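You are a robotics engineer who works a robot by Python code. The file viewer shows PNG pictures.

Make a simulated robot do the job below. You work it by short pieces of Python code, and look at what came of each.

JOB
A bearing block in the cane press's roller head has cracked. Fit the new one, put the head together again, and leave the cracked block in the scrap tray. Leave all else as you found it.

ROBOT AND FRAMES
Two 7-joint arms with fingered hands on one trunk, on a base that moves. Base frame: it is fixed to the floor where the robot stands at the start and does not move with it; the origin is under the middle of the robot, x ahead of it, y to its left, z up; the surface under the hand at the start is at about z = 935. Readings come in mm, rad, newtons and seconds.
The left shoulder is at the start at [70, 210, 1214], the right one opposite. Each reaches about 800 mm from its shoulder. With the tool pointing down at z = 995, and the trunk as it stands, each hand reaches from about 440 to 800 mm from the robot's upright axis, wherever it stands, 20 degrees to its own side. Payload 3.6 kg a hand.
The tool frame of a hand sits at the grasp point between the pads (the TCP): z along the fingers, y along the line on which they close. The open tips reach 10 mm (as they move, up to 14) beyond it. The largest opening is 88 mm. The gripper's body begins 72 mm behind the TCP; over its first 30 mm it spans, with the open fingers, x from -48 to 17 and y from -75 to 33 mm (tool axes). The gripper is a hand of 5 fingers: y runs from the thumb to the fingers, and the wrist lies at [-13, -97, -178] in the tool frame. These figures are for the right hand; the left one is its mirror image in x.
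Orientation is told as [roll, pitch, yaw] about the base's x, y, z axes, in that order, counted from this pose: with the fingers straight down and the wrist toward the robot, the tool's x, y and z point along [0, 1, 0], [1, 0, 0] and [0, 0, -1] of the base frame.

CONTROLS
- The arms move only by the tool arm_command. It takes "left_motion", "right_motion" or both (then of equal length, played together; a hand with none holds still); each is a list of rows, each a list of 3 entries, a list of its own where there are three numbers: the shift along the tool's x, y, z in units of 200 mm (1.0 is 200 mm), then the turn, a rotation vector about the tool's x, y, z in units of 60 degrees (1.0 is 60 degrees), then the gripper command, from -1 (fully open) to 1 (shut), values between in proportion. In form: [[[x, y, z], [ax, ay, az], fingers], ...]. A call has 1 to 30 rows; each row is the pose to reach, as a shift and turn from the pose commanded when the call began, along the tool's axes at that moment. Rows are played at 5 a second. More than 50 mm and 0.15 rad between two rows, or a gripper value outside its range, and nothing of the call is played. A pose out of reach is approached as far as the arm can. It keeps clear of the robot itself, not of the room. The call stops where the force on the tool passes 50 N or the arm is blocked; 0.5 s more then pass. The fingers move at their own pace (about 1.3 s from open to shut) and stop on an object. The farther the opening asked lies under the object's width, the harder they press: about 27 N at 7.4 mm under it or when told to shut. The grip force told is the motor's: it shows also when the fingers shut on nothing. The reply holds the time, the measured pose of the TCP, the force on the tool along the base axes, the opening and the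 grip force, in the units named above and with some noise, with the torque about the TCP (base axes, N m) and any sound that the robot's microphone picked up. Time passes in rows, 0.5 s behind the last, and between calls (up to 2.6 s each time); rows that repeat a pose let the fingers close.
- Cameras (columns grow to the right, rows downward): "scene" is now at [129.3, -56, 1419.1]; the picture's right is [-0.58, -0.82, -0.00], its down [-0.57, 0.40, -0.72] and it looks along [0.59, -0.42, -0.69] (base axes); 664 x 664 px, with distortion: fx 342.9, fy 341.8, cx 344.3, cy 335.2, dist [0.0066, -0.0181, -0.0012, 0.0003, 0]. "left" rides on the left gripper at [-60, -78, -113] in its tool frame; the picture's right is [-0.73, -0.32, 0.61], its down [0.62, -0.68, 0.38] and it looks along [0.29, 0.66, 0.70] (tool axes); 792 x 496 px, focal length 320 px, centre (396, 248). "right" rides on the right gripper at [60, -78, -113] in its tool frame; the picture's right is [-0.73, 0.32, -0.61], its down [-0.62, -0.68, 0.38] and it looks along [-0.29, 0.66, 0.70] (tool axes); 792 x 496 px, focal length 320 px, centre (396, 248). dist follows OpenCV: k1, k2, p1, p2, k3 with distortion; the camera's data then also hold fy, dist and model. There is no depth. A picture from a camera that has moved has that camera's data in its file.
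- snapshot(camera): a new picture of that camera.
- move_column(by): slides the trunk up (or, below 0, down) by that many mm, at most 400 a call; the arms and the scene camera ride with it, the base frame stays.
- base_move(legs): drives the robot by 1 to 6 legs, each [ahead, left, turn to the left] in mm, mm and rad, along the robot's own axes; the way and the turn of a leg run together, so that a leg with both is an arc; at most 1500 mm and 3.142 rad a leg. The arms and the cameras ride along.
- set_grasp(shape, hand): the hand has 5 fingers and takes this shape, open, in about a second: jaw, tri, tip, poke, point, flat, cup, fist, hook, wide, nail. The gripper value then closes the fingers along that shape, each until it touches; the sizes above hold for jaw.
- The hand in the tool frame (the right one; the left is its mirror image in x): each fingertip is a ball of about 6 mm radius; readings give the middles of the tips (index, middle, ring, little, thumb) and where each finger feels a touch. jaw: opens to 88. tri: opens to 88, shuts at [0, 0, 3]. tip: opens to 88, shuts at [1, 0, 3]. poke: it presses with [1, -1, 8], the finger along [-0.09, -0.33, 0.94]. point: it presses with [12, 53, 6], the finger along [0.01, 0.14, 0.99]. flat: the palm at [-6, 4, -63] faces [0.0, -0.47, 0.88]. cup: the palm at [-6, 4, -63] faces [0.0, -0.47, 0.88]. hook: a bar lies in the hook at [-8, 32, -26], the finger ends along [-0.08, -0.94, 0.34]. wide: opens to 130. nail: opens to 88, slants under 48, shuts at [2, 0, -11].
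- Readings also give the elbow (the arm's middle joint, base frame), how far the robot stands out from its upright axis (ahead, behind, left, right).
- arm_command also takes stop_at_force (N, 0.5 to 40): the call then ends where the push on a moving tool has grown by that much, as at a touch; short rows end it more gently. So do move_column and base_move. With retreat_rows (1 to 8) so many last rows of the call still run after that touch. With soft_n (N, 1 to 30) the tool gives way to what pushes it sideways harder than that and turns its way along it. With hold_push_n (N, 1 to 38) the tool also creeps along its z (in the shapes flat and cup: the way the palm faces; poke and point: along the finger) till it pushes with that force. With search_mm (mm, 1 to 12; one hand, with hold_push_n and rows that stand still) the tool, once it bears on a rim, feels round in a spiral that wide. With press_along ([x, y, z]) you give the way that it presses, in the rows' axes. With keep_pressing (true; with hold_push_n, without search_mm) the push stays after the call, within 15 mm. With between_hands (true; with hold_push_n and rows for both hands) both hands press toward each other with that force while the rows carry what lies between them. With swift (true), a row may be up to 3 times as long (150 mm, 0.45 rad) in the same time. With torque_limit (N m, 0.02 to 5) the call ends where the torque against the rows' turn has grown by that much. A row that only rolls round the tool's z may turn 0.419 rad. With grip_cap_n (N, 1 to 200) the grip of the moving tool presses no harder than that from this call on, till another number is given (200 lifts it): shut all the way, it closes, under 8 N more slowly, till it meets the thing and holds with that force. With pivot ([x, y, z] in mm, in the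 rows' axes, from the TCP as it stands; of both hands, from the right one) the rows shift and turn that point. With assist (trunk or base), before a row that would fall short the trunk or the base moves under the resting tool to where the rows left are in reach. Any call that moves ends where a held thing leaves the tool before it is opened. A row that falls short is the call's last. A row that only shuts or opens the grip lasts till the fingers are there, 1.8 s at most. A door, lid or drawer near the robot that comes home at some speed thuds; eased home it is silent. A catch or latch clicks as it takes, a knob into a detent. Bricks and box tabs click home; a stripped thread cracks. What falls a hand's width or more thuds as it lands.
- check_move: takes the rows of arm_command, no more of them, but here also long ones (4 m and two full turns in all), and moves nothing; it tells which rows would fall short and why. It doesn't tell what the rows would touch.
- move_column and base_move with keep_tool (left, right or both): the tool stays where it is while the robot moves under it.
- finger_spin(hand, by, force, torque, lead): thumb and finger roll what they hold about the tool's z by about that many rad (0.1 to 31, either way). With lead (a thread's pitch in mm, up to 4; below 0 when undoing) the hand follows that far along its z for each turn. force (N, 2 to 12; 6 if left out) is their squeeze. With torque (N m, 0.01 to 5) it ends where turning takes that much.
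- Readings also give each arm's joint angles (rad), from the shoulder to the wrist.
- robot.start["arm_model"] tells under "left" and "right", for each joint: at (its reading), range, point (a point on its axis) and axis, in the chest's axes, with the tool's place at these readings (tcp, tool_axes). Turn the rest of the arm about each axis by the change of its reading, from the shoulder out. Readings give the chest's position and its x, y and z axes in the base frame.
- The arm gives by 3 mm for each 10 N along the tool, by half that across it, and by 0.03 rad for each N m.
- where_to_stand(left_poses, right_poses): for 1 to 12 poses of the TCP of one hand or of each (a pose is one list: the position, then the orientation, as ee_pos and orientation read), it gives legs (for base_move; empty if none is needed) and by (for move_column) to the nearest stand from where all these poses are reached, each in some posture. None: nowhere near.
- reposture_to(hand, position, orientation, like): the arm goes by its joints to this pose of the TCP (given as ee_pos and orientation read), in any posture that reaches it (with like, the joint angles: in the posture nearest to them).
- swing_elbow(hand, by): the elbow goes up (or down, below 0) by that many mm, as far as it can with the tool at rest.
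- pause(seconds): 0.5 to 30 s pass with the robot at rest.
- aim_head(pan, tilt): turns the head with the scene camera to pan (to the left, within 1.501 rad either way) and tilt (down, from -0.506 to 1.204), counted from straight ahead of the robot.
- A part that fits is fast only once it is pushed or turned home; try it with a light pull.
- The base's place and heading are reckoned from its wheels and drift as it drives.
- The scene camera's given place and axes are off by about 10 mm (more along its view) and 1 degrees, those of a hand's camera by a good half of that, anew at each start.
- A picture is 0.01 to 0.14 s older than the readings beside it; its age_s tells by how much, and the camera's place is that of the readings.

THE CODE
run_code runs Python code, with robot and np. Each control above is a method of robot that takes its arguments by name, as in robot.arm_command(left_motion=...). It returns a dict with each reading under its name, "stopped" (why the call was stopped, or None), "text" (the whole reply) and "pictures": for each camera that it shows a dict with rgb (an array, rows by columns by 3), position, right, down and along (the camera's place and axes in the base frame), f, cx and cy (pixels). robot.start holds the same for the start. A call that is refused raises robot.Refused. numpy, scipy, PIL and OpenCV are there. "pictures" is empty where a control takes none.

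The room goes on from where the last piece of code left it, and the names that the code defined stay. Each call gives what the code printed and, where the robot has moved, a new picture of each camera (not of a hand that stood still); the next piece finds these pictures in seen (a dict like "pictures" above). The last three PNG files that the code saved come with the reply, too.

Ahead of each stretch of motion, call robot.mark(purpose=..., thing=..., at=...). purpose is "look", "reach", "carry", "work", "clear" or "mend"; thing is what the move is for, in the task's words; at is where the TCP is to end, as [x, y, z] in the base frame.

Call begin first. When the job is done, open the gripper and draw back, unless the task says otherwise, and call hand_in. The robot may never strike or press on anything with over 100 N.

Request:
begin()

```text
The code runs in /workdir/runs/start0.
t: 0.0
left_ee_pos: [567.7, -22.9, 1238.7]
left_orientation: [0.002, 0.002, -0.001]
left_force: [-0.3, -0.4, 0.5]
left_ft_torque: [0.0, 0.03, 0.0]
left_finger_gap: 87.5
left_gripper_force: 0.1
left_shape: jaw
left_fingertips: [[-5.2, 49.0, 2.3], [8.6, 50.3, 2.3], [23.4, 50.2, 0.2], [35.5, 48.4, -16.3], [-0.2, -51.0, 1.2]]
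left_joint angles: [2.135, 0.215, -1.7, 1.391, 1.517, -1.41, 1.185]
left_elbow: [333.5, 248.1, 1373.9]
right_ee_pos: [370.4, -430.6, 1279.3]
right_orientation: [0.003, 0.003, 0.0]
right_force: [0.4, -0.7, -0.1]
right_ft_torque: [-0.02, -0.01, 0.01]
right_finger_gap: 87.5
right_gripper_force: 0.1
right_shape: jaw
right_fingertips: [[4.2, 49.0, 1.8], [-8.4, 50.5, 3.1], [-22.4, 50.5, 0.3], [-36.3, 47.6, -15.8], [-0.1, -49.7, 1.6]]
right_joint angles: [0.703, 1.941, -0.103, 1.915, 1.909, -1.412, 0.286]
right_elbow: [21.6, -496.2, 1315.6]
trunk travel left (down, up): [-750.0, 190.0]
robot x, y, heading: [2.3, 0.1, 0.001]
stands out: [631.0, 267.0, 311.0, 570.0]
chest position: [3.6, -1.6, 1213.8]
chest axes: [[1.0, 0.0, -0.0021], [0.0, 1.0, 0.0016], [0.0021, -0.0016, 1.0]]
head pan, tilt: [-0.614, 0.761]
at 0 s; pictures: scene, right, left
```

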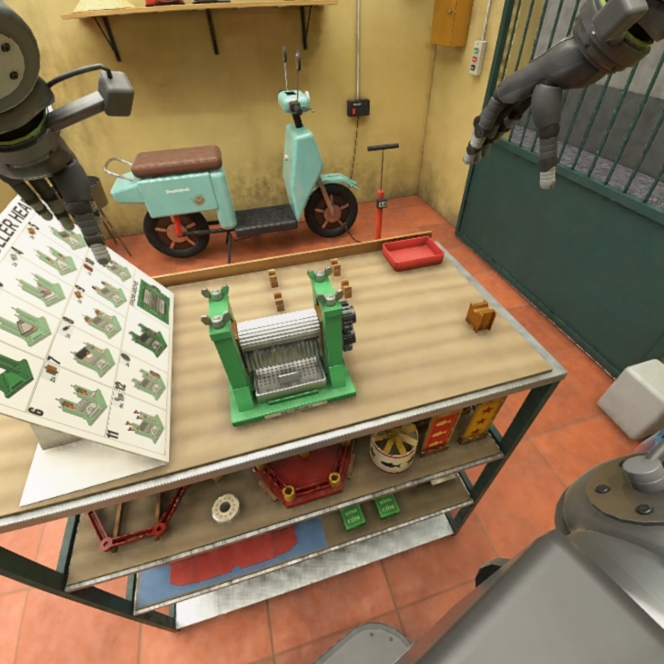

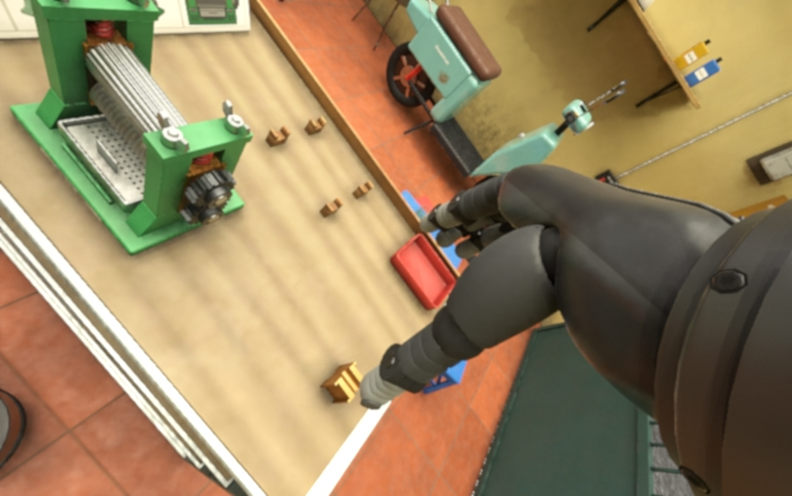

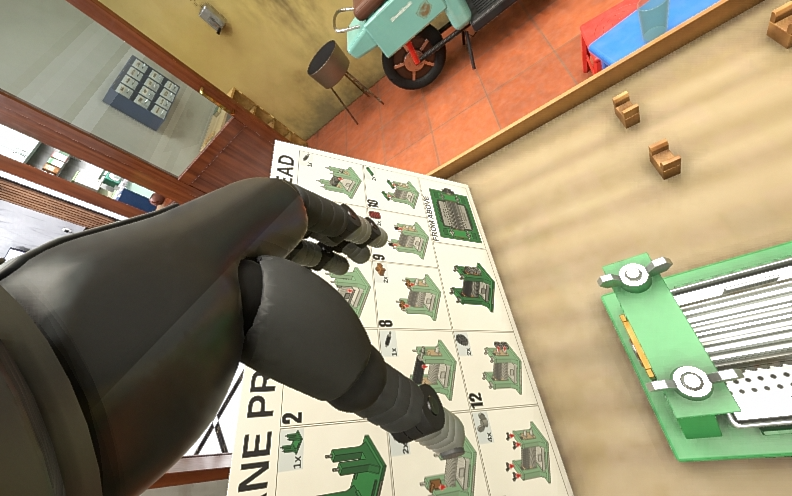

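```python
from PIL import Image
import cv2, json
s=robot.start
print(s.keys())
print({k:(v if k!='rgb' else v.shape) for k,v in s['pictures']['scene'].items()})
print({k:(v if k!='rgb' else v.shape) for k,v in s['pictures']['left'].items()})
print({k:(v if k!='rgb' else v.shape) for k,v in s['pictures']['right'].items()})
print(s['arm_model'])
def crop(p,box,sc,name):
    im=Image.fromarray(p['rgb'] if isinstance(p,dict) else p).crop(box)
    im=im.resize((int(im.width*sc),int(im.height*sc)),Image.LANCZOS); im.save(name)
crop(s['pictures']['scene'],(180,240,400,440),5,'a.png')
crop(s['pictures']['scene'],(0,180,200,480),4,'b.png')
crop(s['pictures']['right'],(0,0,400,300),3,'c.png')
```

```text
dict_keys(['stopped', 'text', 't', 'left_ee_pos', 'left_orientation', 'left_force', 'left_ft_torque', 'left_finger_gap', 'left_gripper_force', 'left_shape', 'left_fingertips', 'left_joint angles', 'left_elbow', 'right_ee_pos', 'right_orientation', 'right_force', 'right_ft_torque', 'right_finger_gap', 'right_gripper_force', 'right_shape', 'right_fingertips', 'right_joint angles', 'right_elbow', 'trunk travel left (down, up)', 'robot x, y, heading', 'stands out', 'chest position', 'chest axes', 'head pan, tilt', 'pictures', 'arm_model'])
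{'position': array([ 129.3,  -56. , 1419.1]), 'right': array([-5.759e-01, -8.175e-01, -1.000e-04]), 'down': array([-0.5654,  0.3983, -0.7223]), 'along': array([ 0.5905, -0.4159, -0.6916]), 'f': 342.9, 'cx': 344.3, 'cy': 335.2, 'fy': 341.8, 'dist': array([ 0.0066, -0.0181, -0.0012,  0.0003,  0.    ]), 'model': 'radial', 'age_s': 0.027, 'rgb': (664, 664, 3)}
{'position': array([ 489.1,  -81.4, 1351.3]), 'right': array([-0.3219, -0.7256, -0.6081]), 'down': array([-0.6829,  0.6228, -0.3818]), 'along': array([ 0.6558,  0.2924, -0.6961]), 'f': 319.5, 'cx': 396.0, 'cy': 248.0, 'age_s': 0.027, 'rgb': (496, 792, 3)}
{'position': array([ 295.6, -371.1, 1392.4]), 'right': array([ 0.3254, -0.7267,  0.605 ]), 'down': array([-0.6806, -0.6241, -0.3836]), 'along': array([ 0.6564, -0.287 , -0.6977]), 'f': 319.5, 'cx': 396.0, 'cy': 248.0, 'age_s': 0.043, 'rgb': (496, 792, 3)}
{'left': {'at': [2.13401, 0.21468, -1.7003, 1.39033, 1.51617, -1.4111, 1.1856], 'range': [[-1.15192, 2.96706], [-0.40143, 2.56563], [-2.56563, 2.56563], [0.03491, 2.51327], [-2.86234, 2.86234], [-1.41372, 1.41372], [-3.00197, 3.00197]], 'point': [[67.4, 144.3, 0.1], [67.4, 212.2, 0.0], [143.4, 231.9, 48.1], [327.8, 249.6, 160.6], [386.6, 175.6, 184.8], [464.1, -5.6, 204.5], [497.4, -5.7, 160.7]], 'axis': [[0.0, -1.0, 0.0016], [-0.5357, 0.0013, 0.8444], [-0.825, -0.2139, -0.523], [0.5079, 0.1248, -0.8523], [-0.3917, 0.9147, -0.0995], [-0.7383, -0.3769, -0.5593], [-0.6044, 0.0017, 0.7967]], 'slides': [False, False, False, False, False, False, False], 'tcp': [561.6, -18.6, 27.0], 'tool_axes': [[0.0, 1.0, -0.0021], [1.0, 0.0, 0.0032], [0.0032, -0.0021, -1.0]]}, 'right': {'at': [0.70372, 1.9415, -0.10245, 1.91515, 1.90887, -1.41162, 0.28658], 'range': [[-1.15192, 2.96706], [-0.40143, 2.56563], [-2.56563, 2.56563], [0.03491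, 2.51327], [-2.86234, 2.86234], [-1.41372, 1.41372], [-3.00197, 3.00197]], 'point': [[67.4, -140.4, 0.5], [67.4, -208.4, 0.6], [45.8, -294.1, 26.1], [19.2, -495.2, 102.3], [100.0, -495.0, 157.1], [268.4, -439.4, 245.3], [301.6, -439.5, 201.5]], 'axis': [[0.0, -1.0, 0.0016], [-0.7611, -0.001, -0.6486], [-0.235, -0.9316, 0.2772], [-0.5235, 0.3616, 0.7715], [0.8502, 0.2805, 0.4455], [0.2259, -0.9587, 0.1726], [0.6043, -0.0011, -0.7968]], 'slides': [False, False, False, False, False, False, False], 'tcp': [365.8, -427.1, 67.7], 'tool_axes': [[-0.0006, 1.0, -0.0018], [1.0, 0.0006, 0.0031], [0.0031, -0.0018, -1.0]]}}
at 0 s; pictures: a.png, b.png, c.png
```

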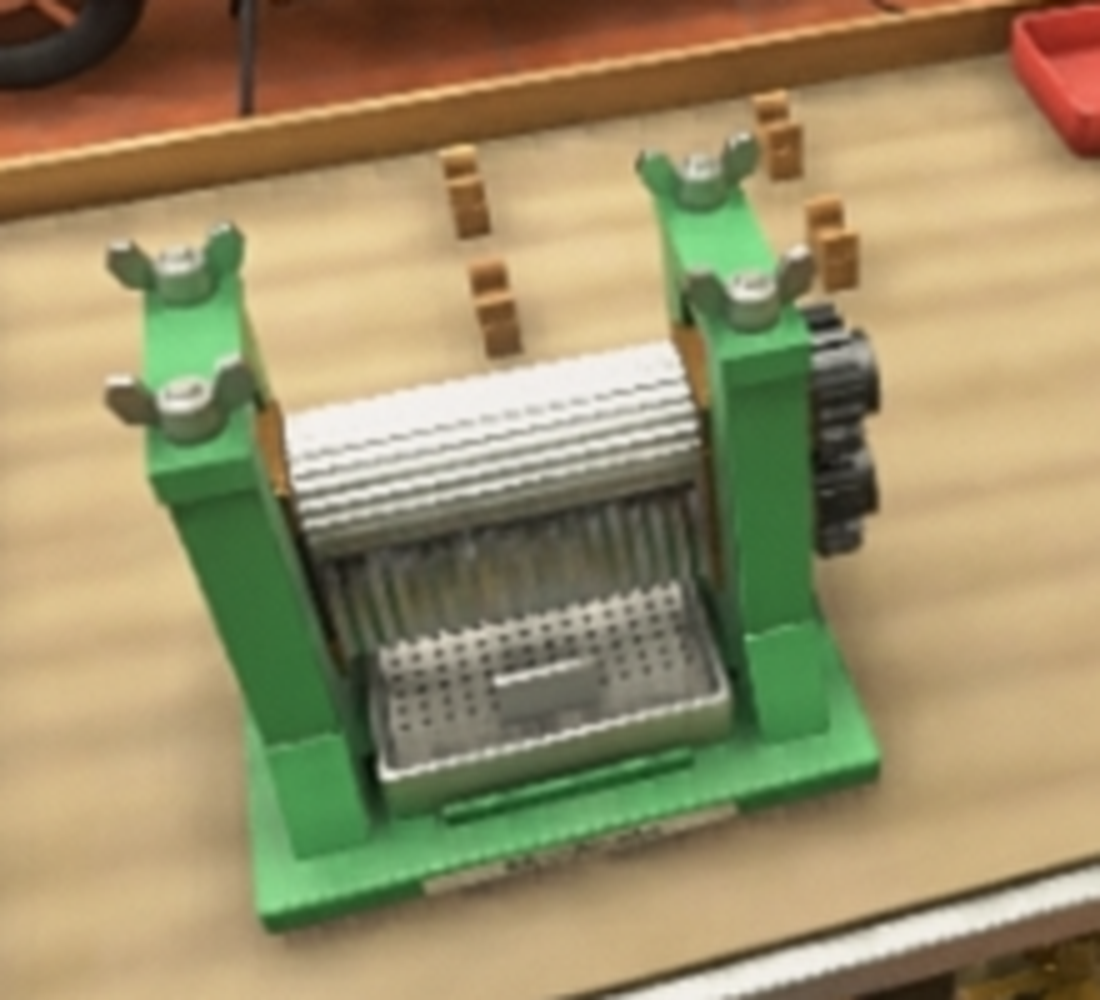

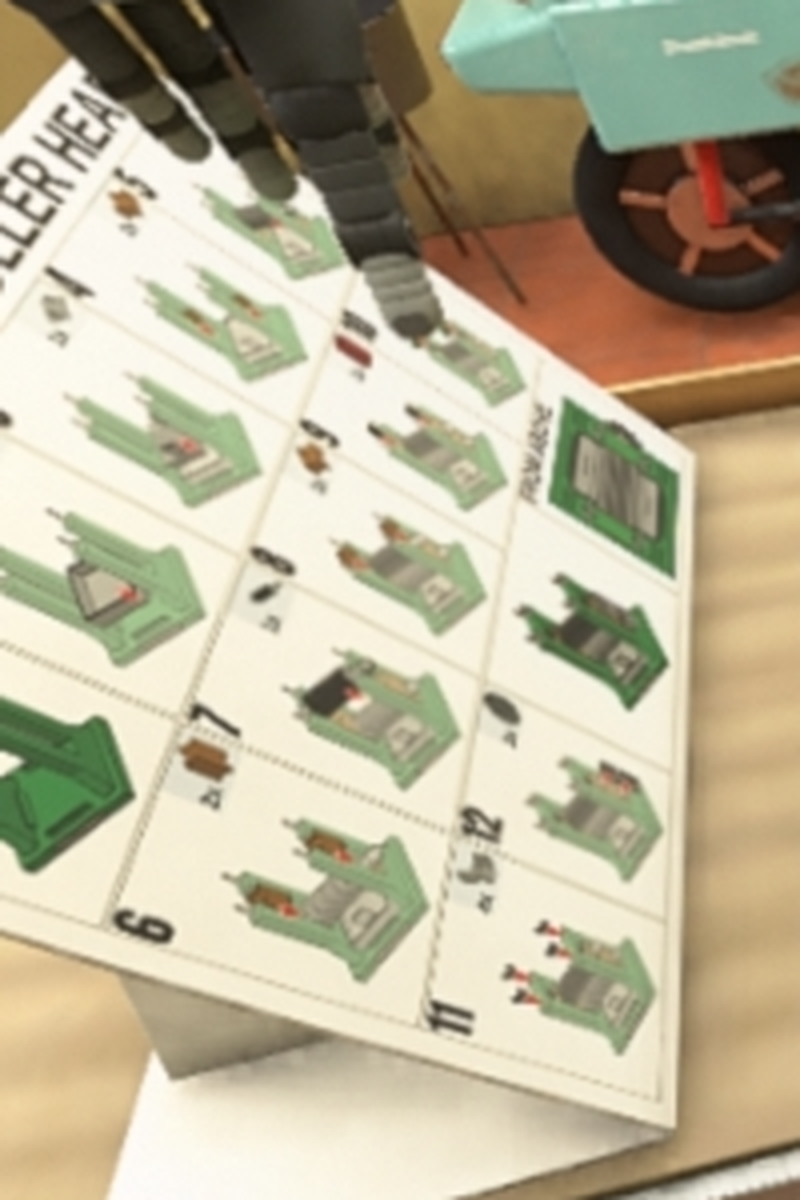

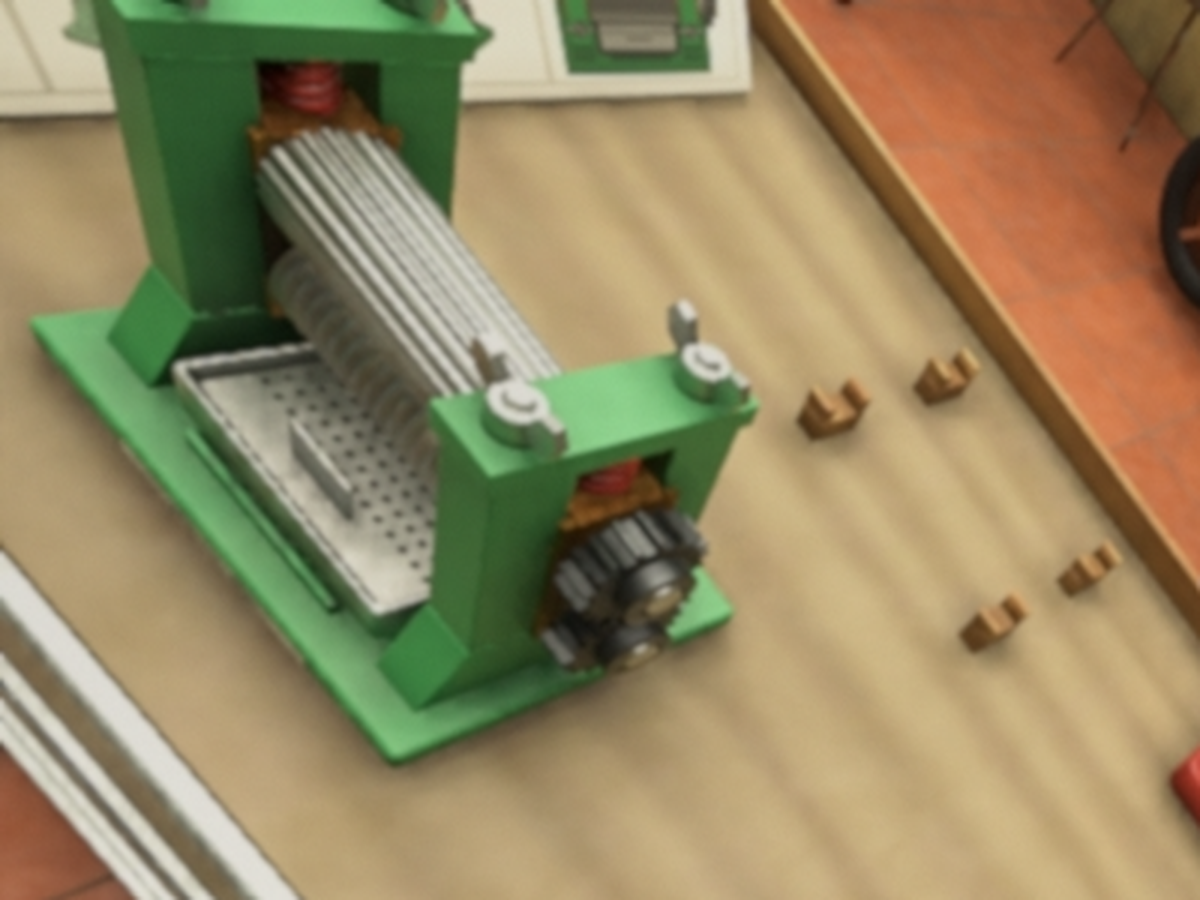

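```python
from scipy.spatial.transform import Rotation as Rot
np.set_printoptions(precision=1,suppress=True,linewidth=160)
def ray(p,u,v):
    if 'dist' in p and p.get('dist') is not None:
        K=np.array([[p['f'],0,p['cx']],[0,p.get('fy',p['f']),p['cy']],[0,0,1.]])
        x,y=cv2.undistortPoints(np.array([[[u,v]]],float),K,np.array(p['dist'],float))[0,0]
    else:
        x=(u-p['cx'])/p['f']; y=(v-p['cy'])/p['f']
    d=x*np.array(p['right'])+y*np.array(p['down'])+np.array(p['along'])
    return np.array(p['position'],float), d/np.linalg.norm(d)
def onz(p,u,v,z):
    o,d=ray(p,u,v); return o+d*(z-o[2])/d[2]
def proj(p,X):
    X=np.atleast_2d(np.array(X,float))-np.array(p['position'])
    c=np.stack([X@p['right'],X@p['down'],X@p['along']],1)
    if 'dist' in p and p.get('dist') is not None:
        K=np.array([[p['f'],0,p['cx']],[0,p.get('fy',p['f']),p['cy']],[0,0,1.]])
        return cv2.projectPoints(c,np.zeros(3),np.zeros(3),K,np.array(p['dist'],float))[0][:,0]
    return np.stack([c[:,0]/c[:,2]*p['f']+p['cx'],c[:,1]/c[:,2]*p['f']+p['cy']],1)
def tri(obs):
    A=np.zeros((3,3));b=np.zeros(3);rs=[]
    for p,u,v in obs:
        o,d=ray(p,u,v);M=np.eye(3)-np.outer(d,d);A+=M;b+=M@o;rs.append((o,M))
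    X=np.linalg.solve(A,b)
    return X,np.array([np.linalg.norm(M@(X-o)) for o,M in rs])
S0=s['pictures']['scene'];R0=s['pictures']['right'];L0=s['pictures']['left']
# wing nuts
print('nut near right',tri([(S0,180+752/5,240+290/5),(R0,518/3,402/3)]))
print('nut far right',tri([(S0,180+701/5,240+168/5),(R0,706/3,358/3)]))
print('nut near left',tri([(S0,180+185/5,240+393/5),(L0,689,381)]))
print('nut far left',tri([(S0,180+180/5,240+262/5),(L0,633,273)]))
print('base corner near right',tri([(S0,180+878/5,240+762/5),(R0,395/3,755/3)]))
print('base corner near left',tri([(S0,180+262/5,240+915/5),(R0,33/3,320/3)]))
print('new block',tri([(S0,480,316),(R0,343,383)]))
print('tray',tri([(S0,413,254),(R0,424,272)]))
for uv in [(566,372),(0,515),(440,240),(170,460),(173,293),(25,505)]: print(uv,onz(S0,*uv,935))
robot.mark(purpose='look',thing='instruction sheet',at=[567.7,-22.9,1238.7])
r=robot.aim_head(pan=0.1,tilt=0.6)
p=robot.snapshot(camera='scene'); print(p.keys())
```

```text
nut near right (array([ 462.5, -258.6, 1130.1]), array([10.5, 10.5]))
nut far right (array([ 515. , -276.2, 1135.6]), array([9.9, 9.9]))
nut near left (array([ 500.6, -107.2, 1126. ]), array([7.6, 7.6]))
nut far left (array([ 559.1, -127. , 1123.6]), array([7.4, 7.4]))
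base corner near right (array([ 417. , -266.9,  958. ]), array([15.8, 15.8]))
base corner near left (array([480.1, -77.5, 953.5]), array([12.5, 12.5]))
new block (array([ 410.5, -558.6,  986.2]), array([18.8, 18.8]))
tray (array([ 634.6, -596.2, 1008.5]), array([16.8, 16.8]))
(566, 372) [ 228.  -622.9  935. ]
(0, 515) [521.9 231.6 935. ]
(440, 240) [ 708.4 -800.   935. ]
(170, 460) [472.  18. 935.]
(173, 293) [ 890.6 -101.5  935. ]
(25, 505) [518.2 201.2 935. ]
dict_keys(['stopped', 'text', 'taken', 'pictures'])
at 1 s; pictures: scene
```

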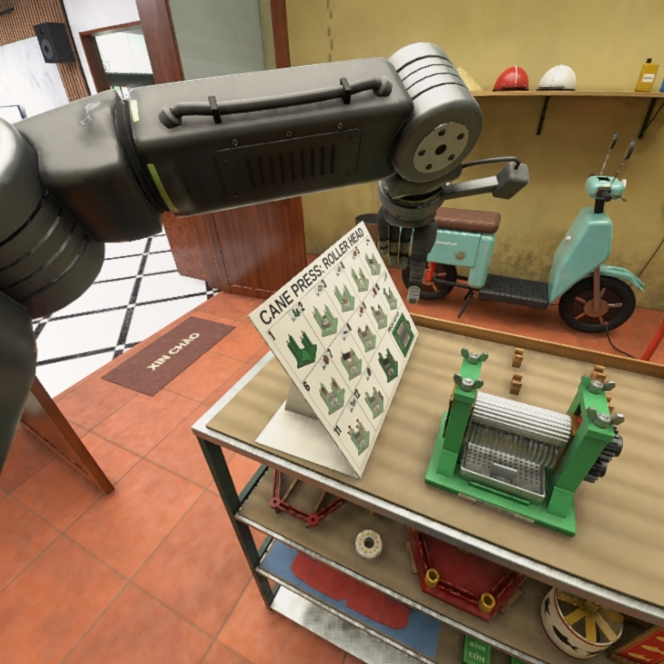

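```python
def avgsnap(cam,n=6):
    ps=[robot.snapshot(camera=cam)['pictures'][cam] for _ in range(n)]
    p=dict(ps[-1]); p['rgb']=np.mean([q['rgb'].astype(float) for q in ps],0).round().astype(np.uint8); return p
S1=avgsnap('scene'); L1=avgsnap('left'); R1=avgsnap('right')
src=np.float32([[249,316],[362,221],[419,334],[360,476]]);dst=np.float32([[0,0],[1400,0],[1400,1000],[0,1000]])
H=cv2.getPerspectiveTransform(src,dst)
Image.fromarray(cv2.warpPerspective(S1['rgb'],H,(1400,1000),flags=cv2.INTER_CUBIC)).save('a.png')
im=Image.fromarray(L1['rgb']).crop((230,130,580,496)).rotate(-90,expand=True);im.resize((im.width*4,im.height*4),Image.LANCZOS).save('b.png')
crop(S1,(410,330,640,545),5,'c.png')
print({k:v for k,v in S1.items() if k!='rgb'})
```

```text
{'position': array([ 153.4,    7.6, 1434.8]), 'right': array([ 0.1, -1. , -0. ]), 'down': array([-0.6, -0.1, -0.8]), 'along': array([ 0.8,  0.1, -0.6]), 'f': 342.9, 'cx': 344.3, 'cy': 335.2, 'fy': 341.8, 'dist': array([ 0., -0., -0.,  0.,  0.]), 'model': 'radial', 'age_s': 0.039}
at 1 s; pictures: a.png, b.png, c.png
```

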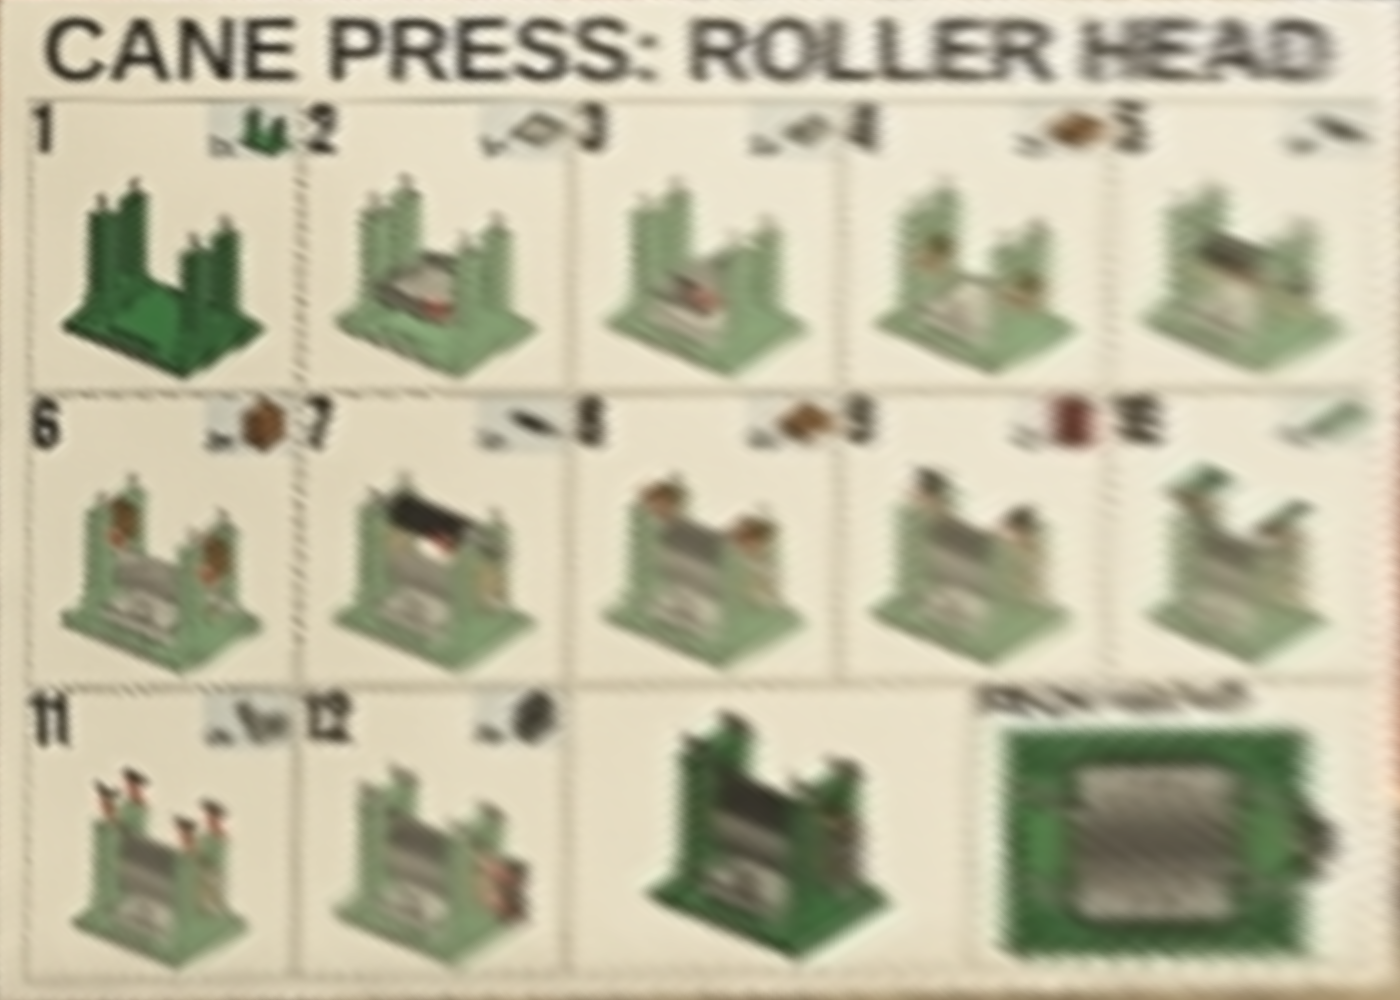

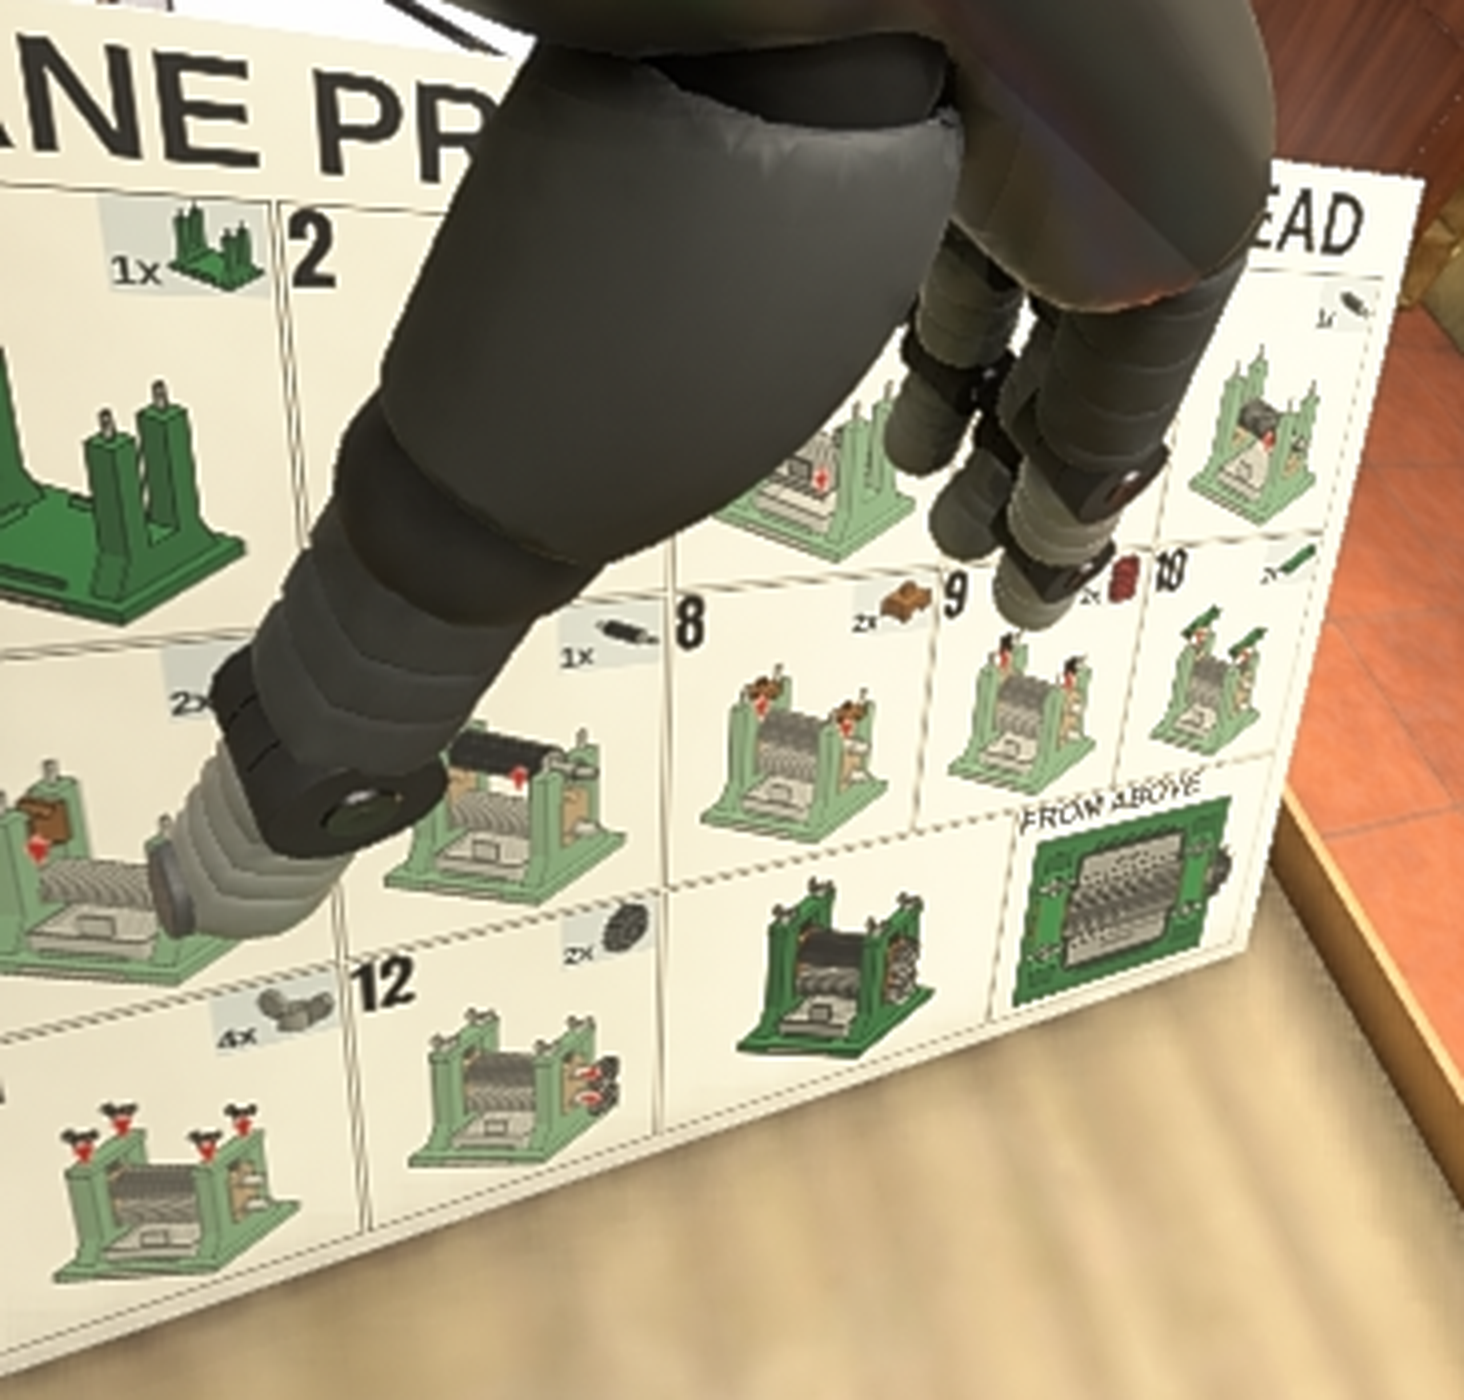

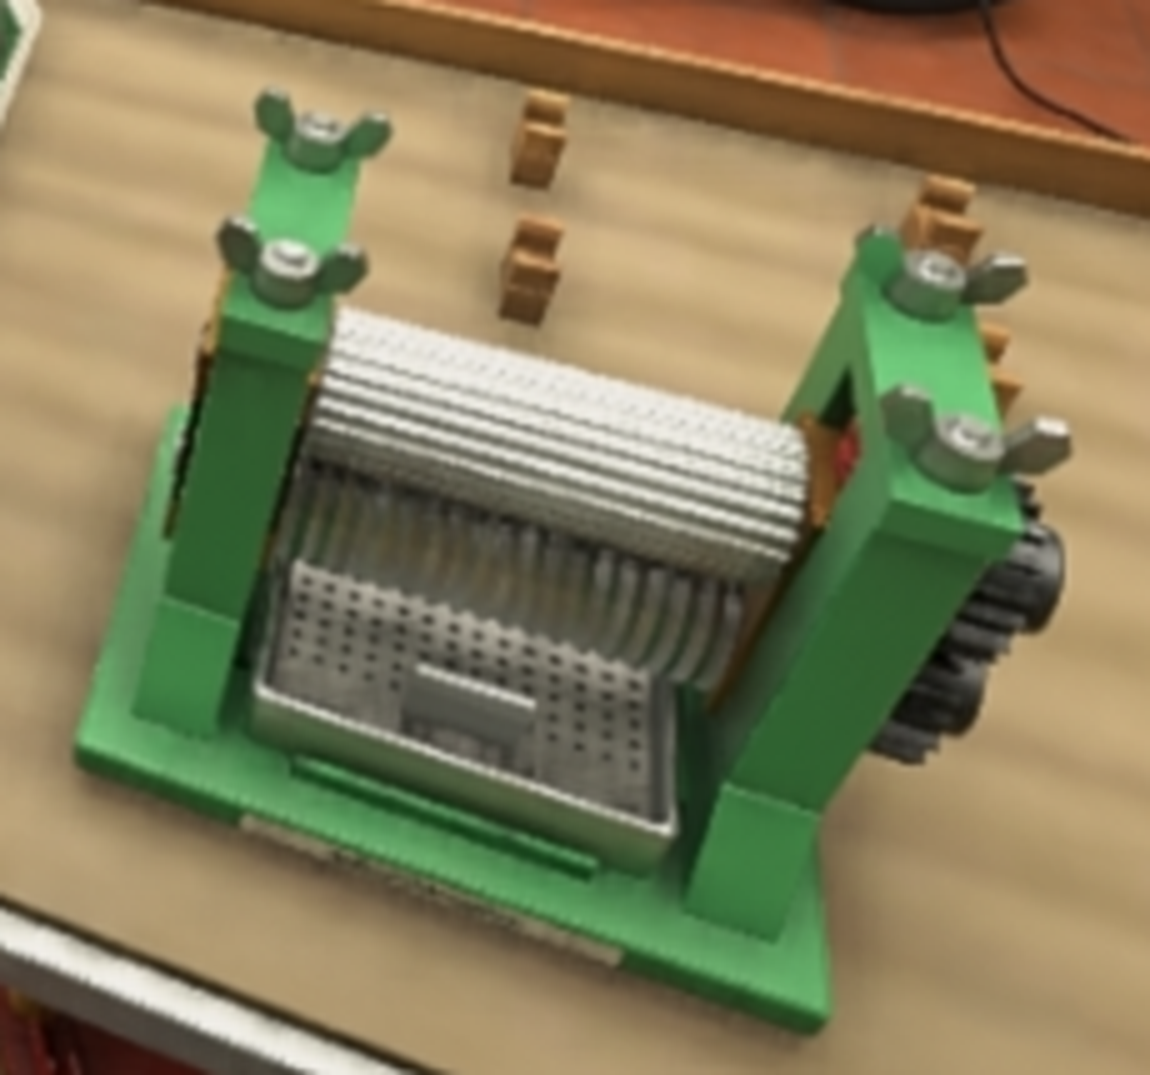

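```python
crop(S0,(455,290,505,340),16,'a.png')
crop(R1,(310,350,380,420),12,'b.png')
crop(L1,(580,220,792,480),4.5,'c.png')
```

```text
at 1 s; pictures: a.png, b.png, c.png
```

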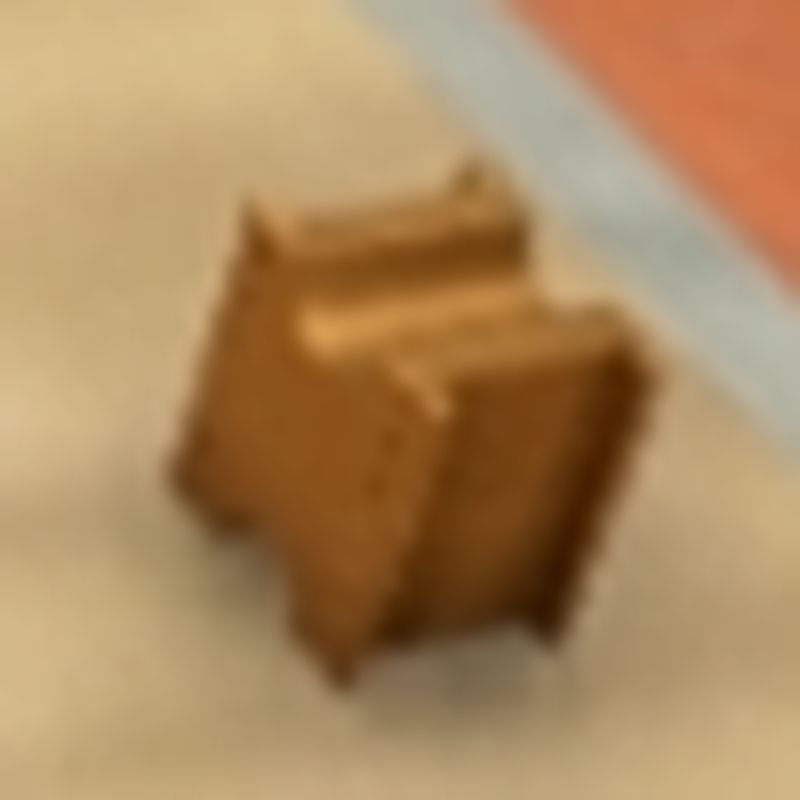

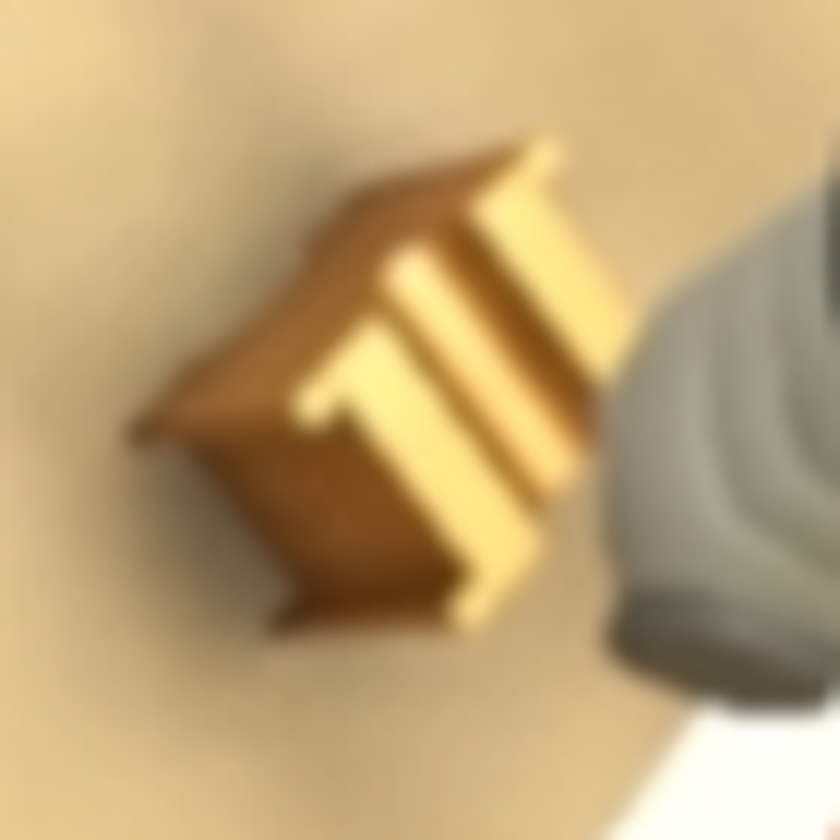

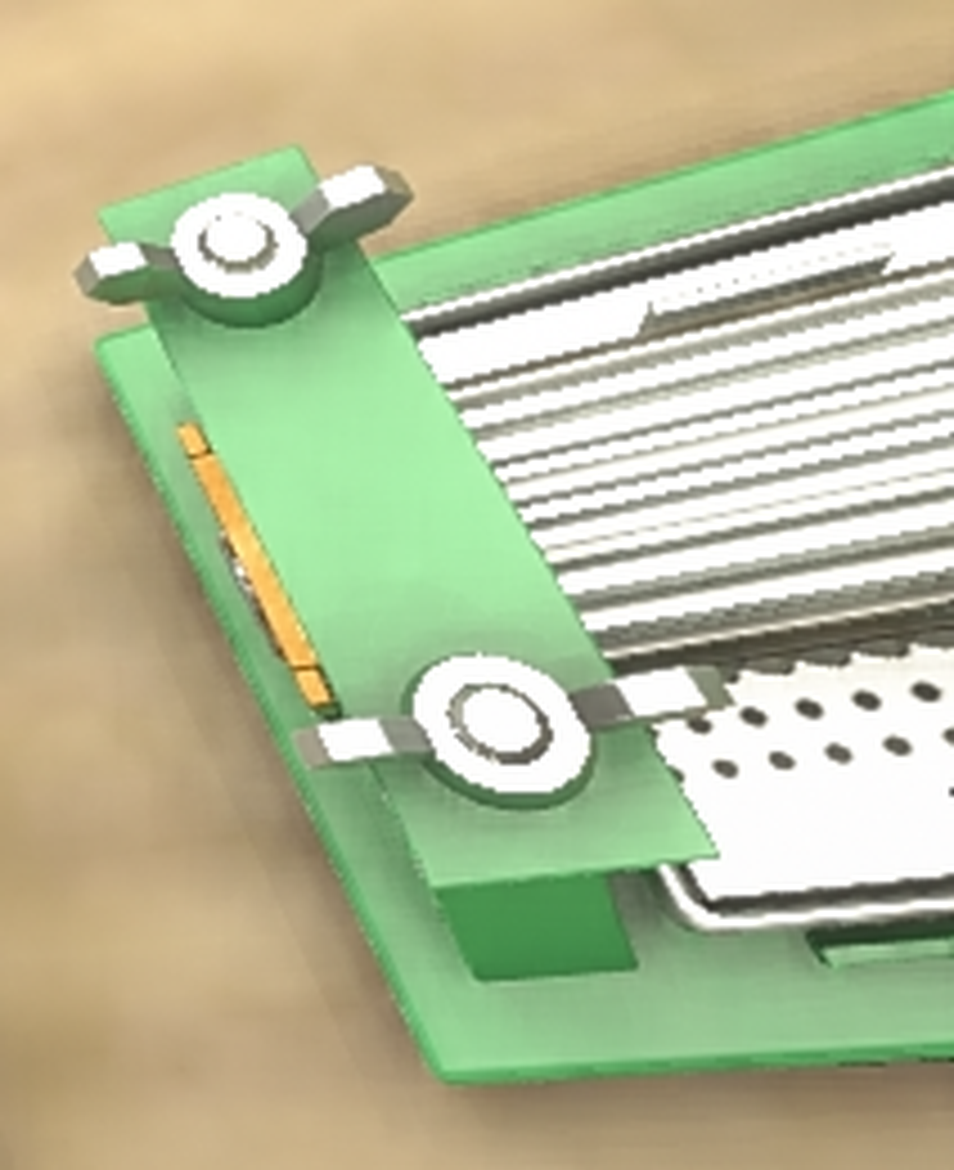

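```python
from PIL import ImageDraw, ImageFont
def gcrop(p,box,sc,name,step=10,pts=None,lines=None,gamma=1.0):
    a=p['rgb'] if isinstance(p,dict) else p
    if gamma!=1: a=(255*(a/255.)**gamma).astype(np.uint8)
    box=[int(b) for b in box]
    im=Image.fromarray(a).crop(box); im=im.resize((int(im.width*sc),int(im.height*sc)),Image.BICUBIC)
    d=ImageDraw.Draw(im)
    f=lambda u,v:((u-box[0]+.5)*sc,(v-box[1]+.5)*sc)
    if step:
        for u in range(-(-box[0]//step)*step,box[2],step):
            x=f(u,0)[0]; d.line([x,0,x,8],fill=(0,0,255)); d.text((x-8,9),str(u),fill=(0,0,255))
            for v in range(-(-box[1]//step)*step,box[3],step):
                y=f(0,v)[1]; d.line([x-1,y,x+1,y],fill=(0,0,255)); d.line([x,y-1,x,y+1],fill=(0,0,255))
        for v in range(-(-box[1]//step)*step,box[3],step):
            y=f(0,v)[1]; d.line([0,y,8,y],fill=(0,0,255)); d.text((10,y-5),str(v),fill=(0,0,255))
    if pts is not None:
        for q in pts:
            x,y=f(q[0],q[1]); d.ellipse([x-3,y-3,x+3,y+3],outline=(255,0,255))
    if lines is not None:
        for l in lines:
            d.line([f(*q) for q in l],fill=(255,0,255))
    if name: im.save(name)
    return im
gcrop(S0,(190,250,370,435),6,'a.png')
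gcrop(S1,(415,335,635,545),5,'b.png')
gcrop(R1,(0,0,270,260),4,'c.png')
```

```text
at 1 s; pictures: a.png, b.png, c.png
```

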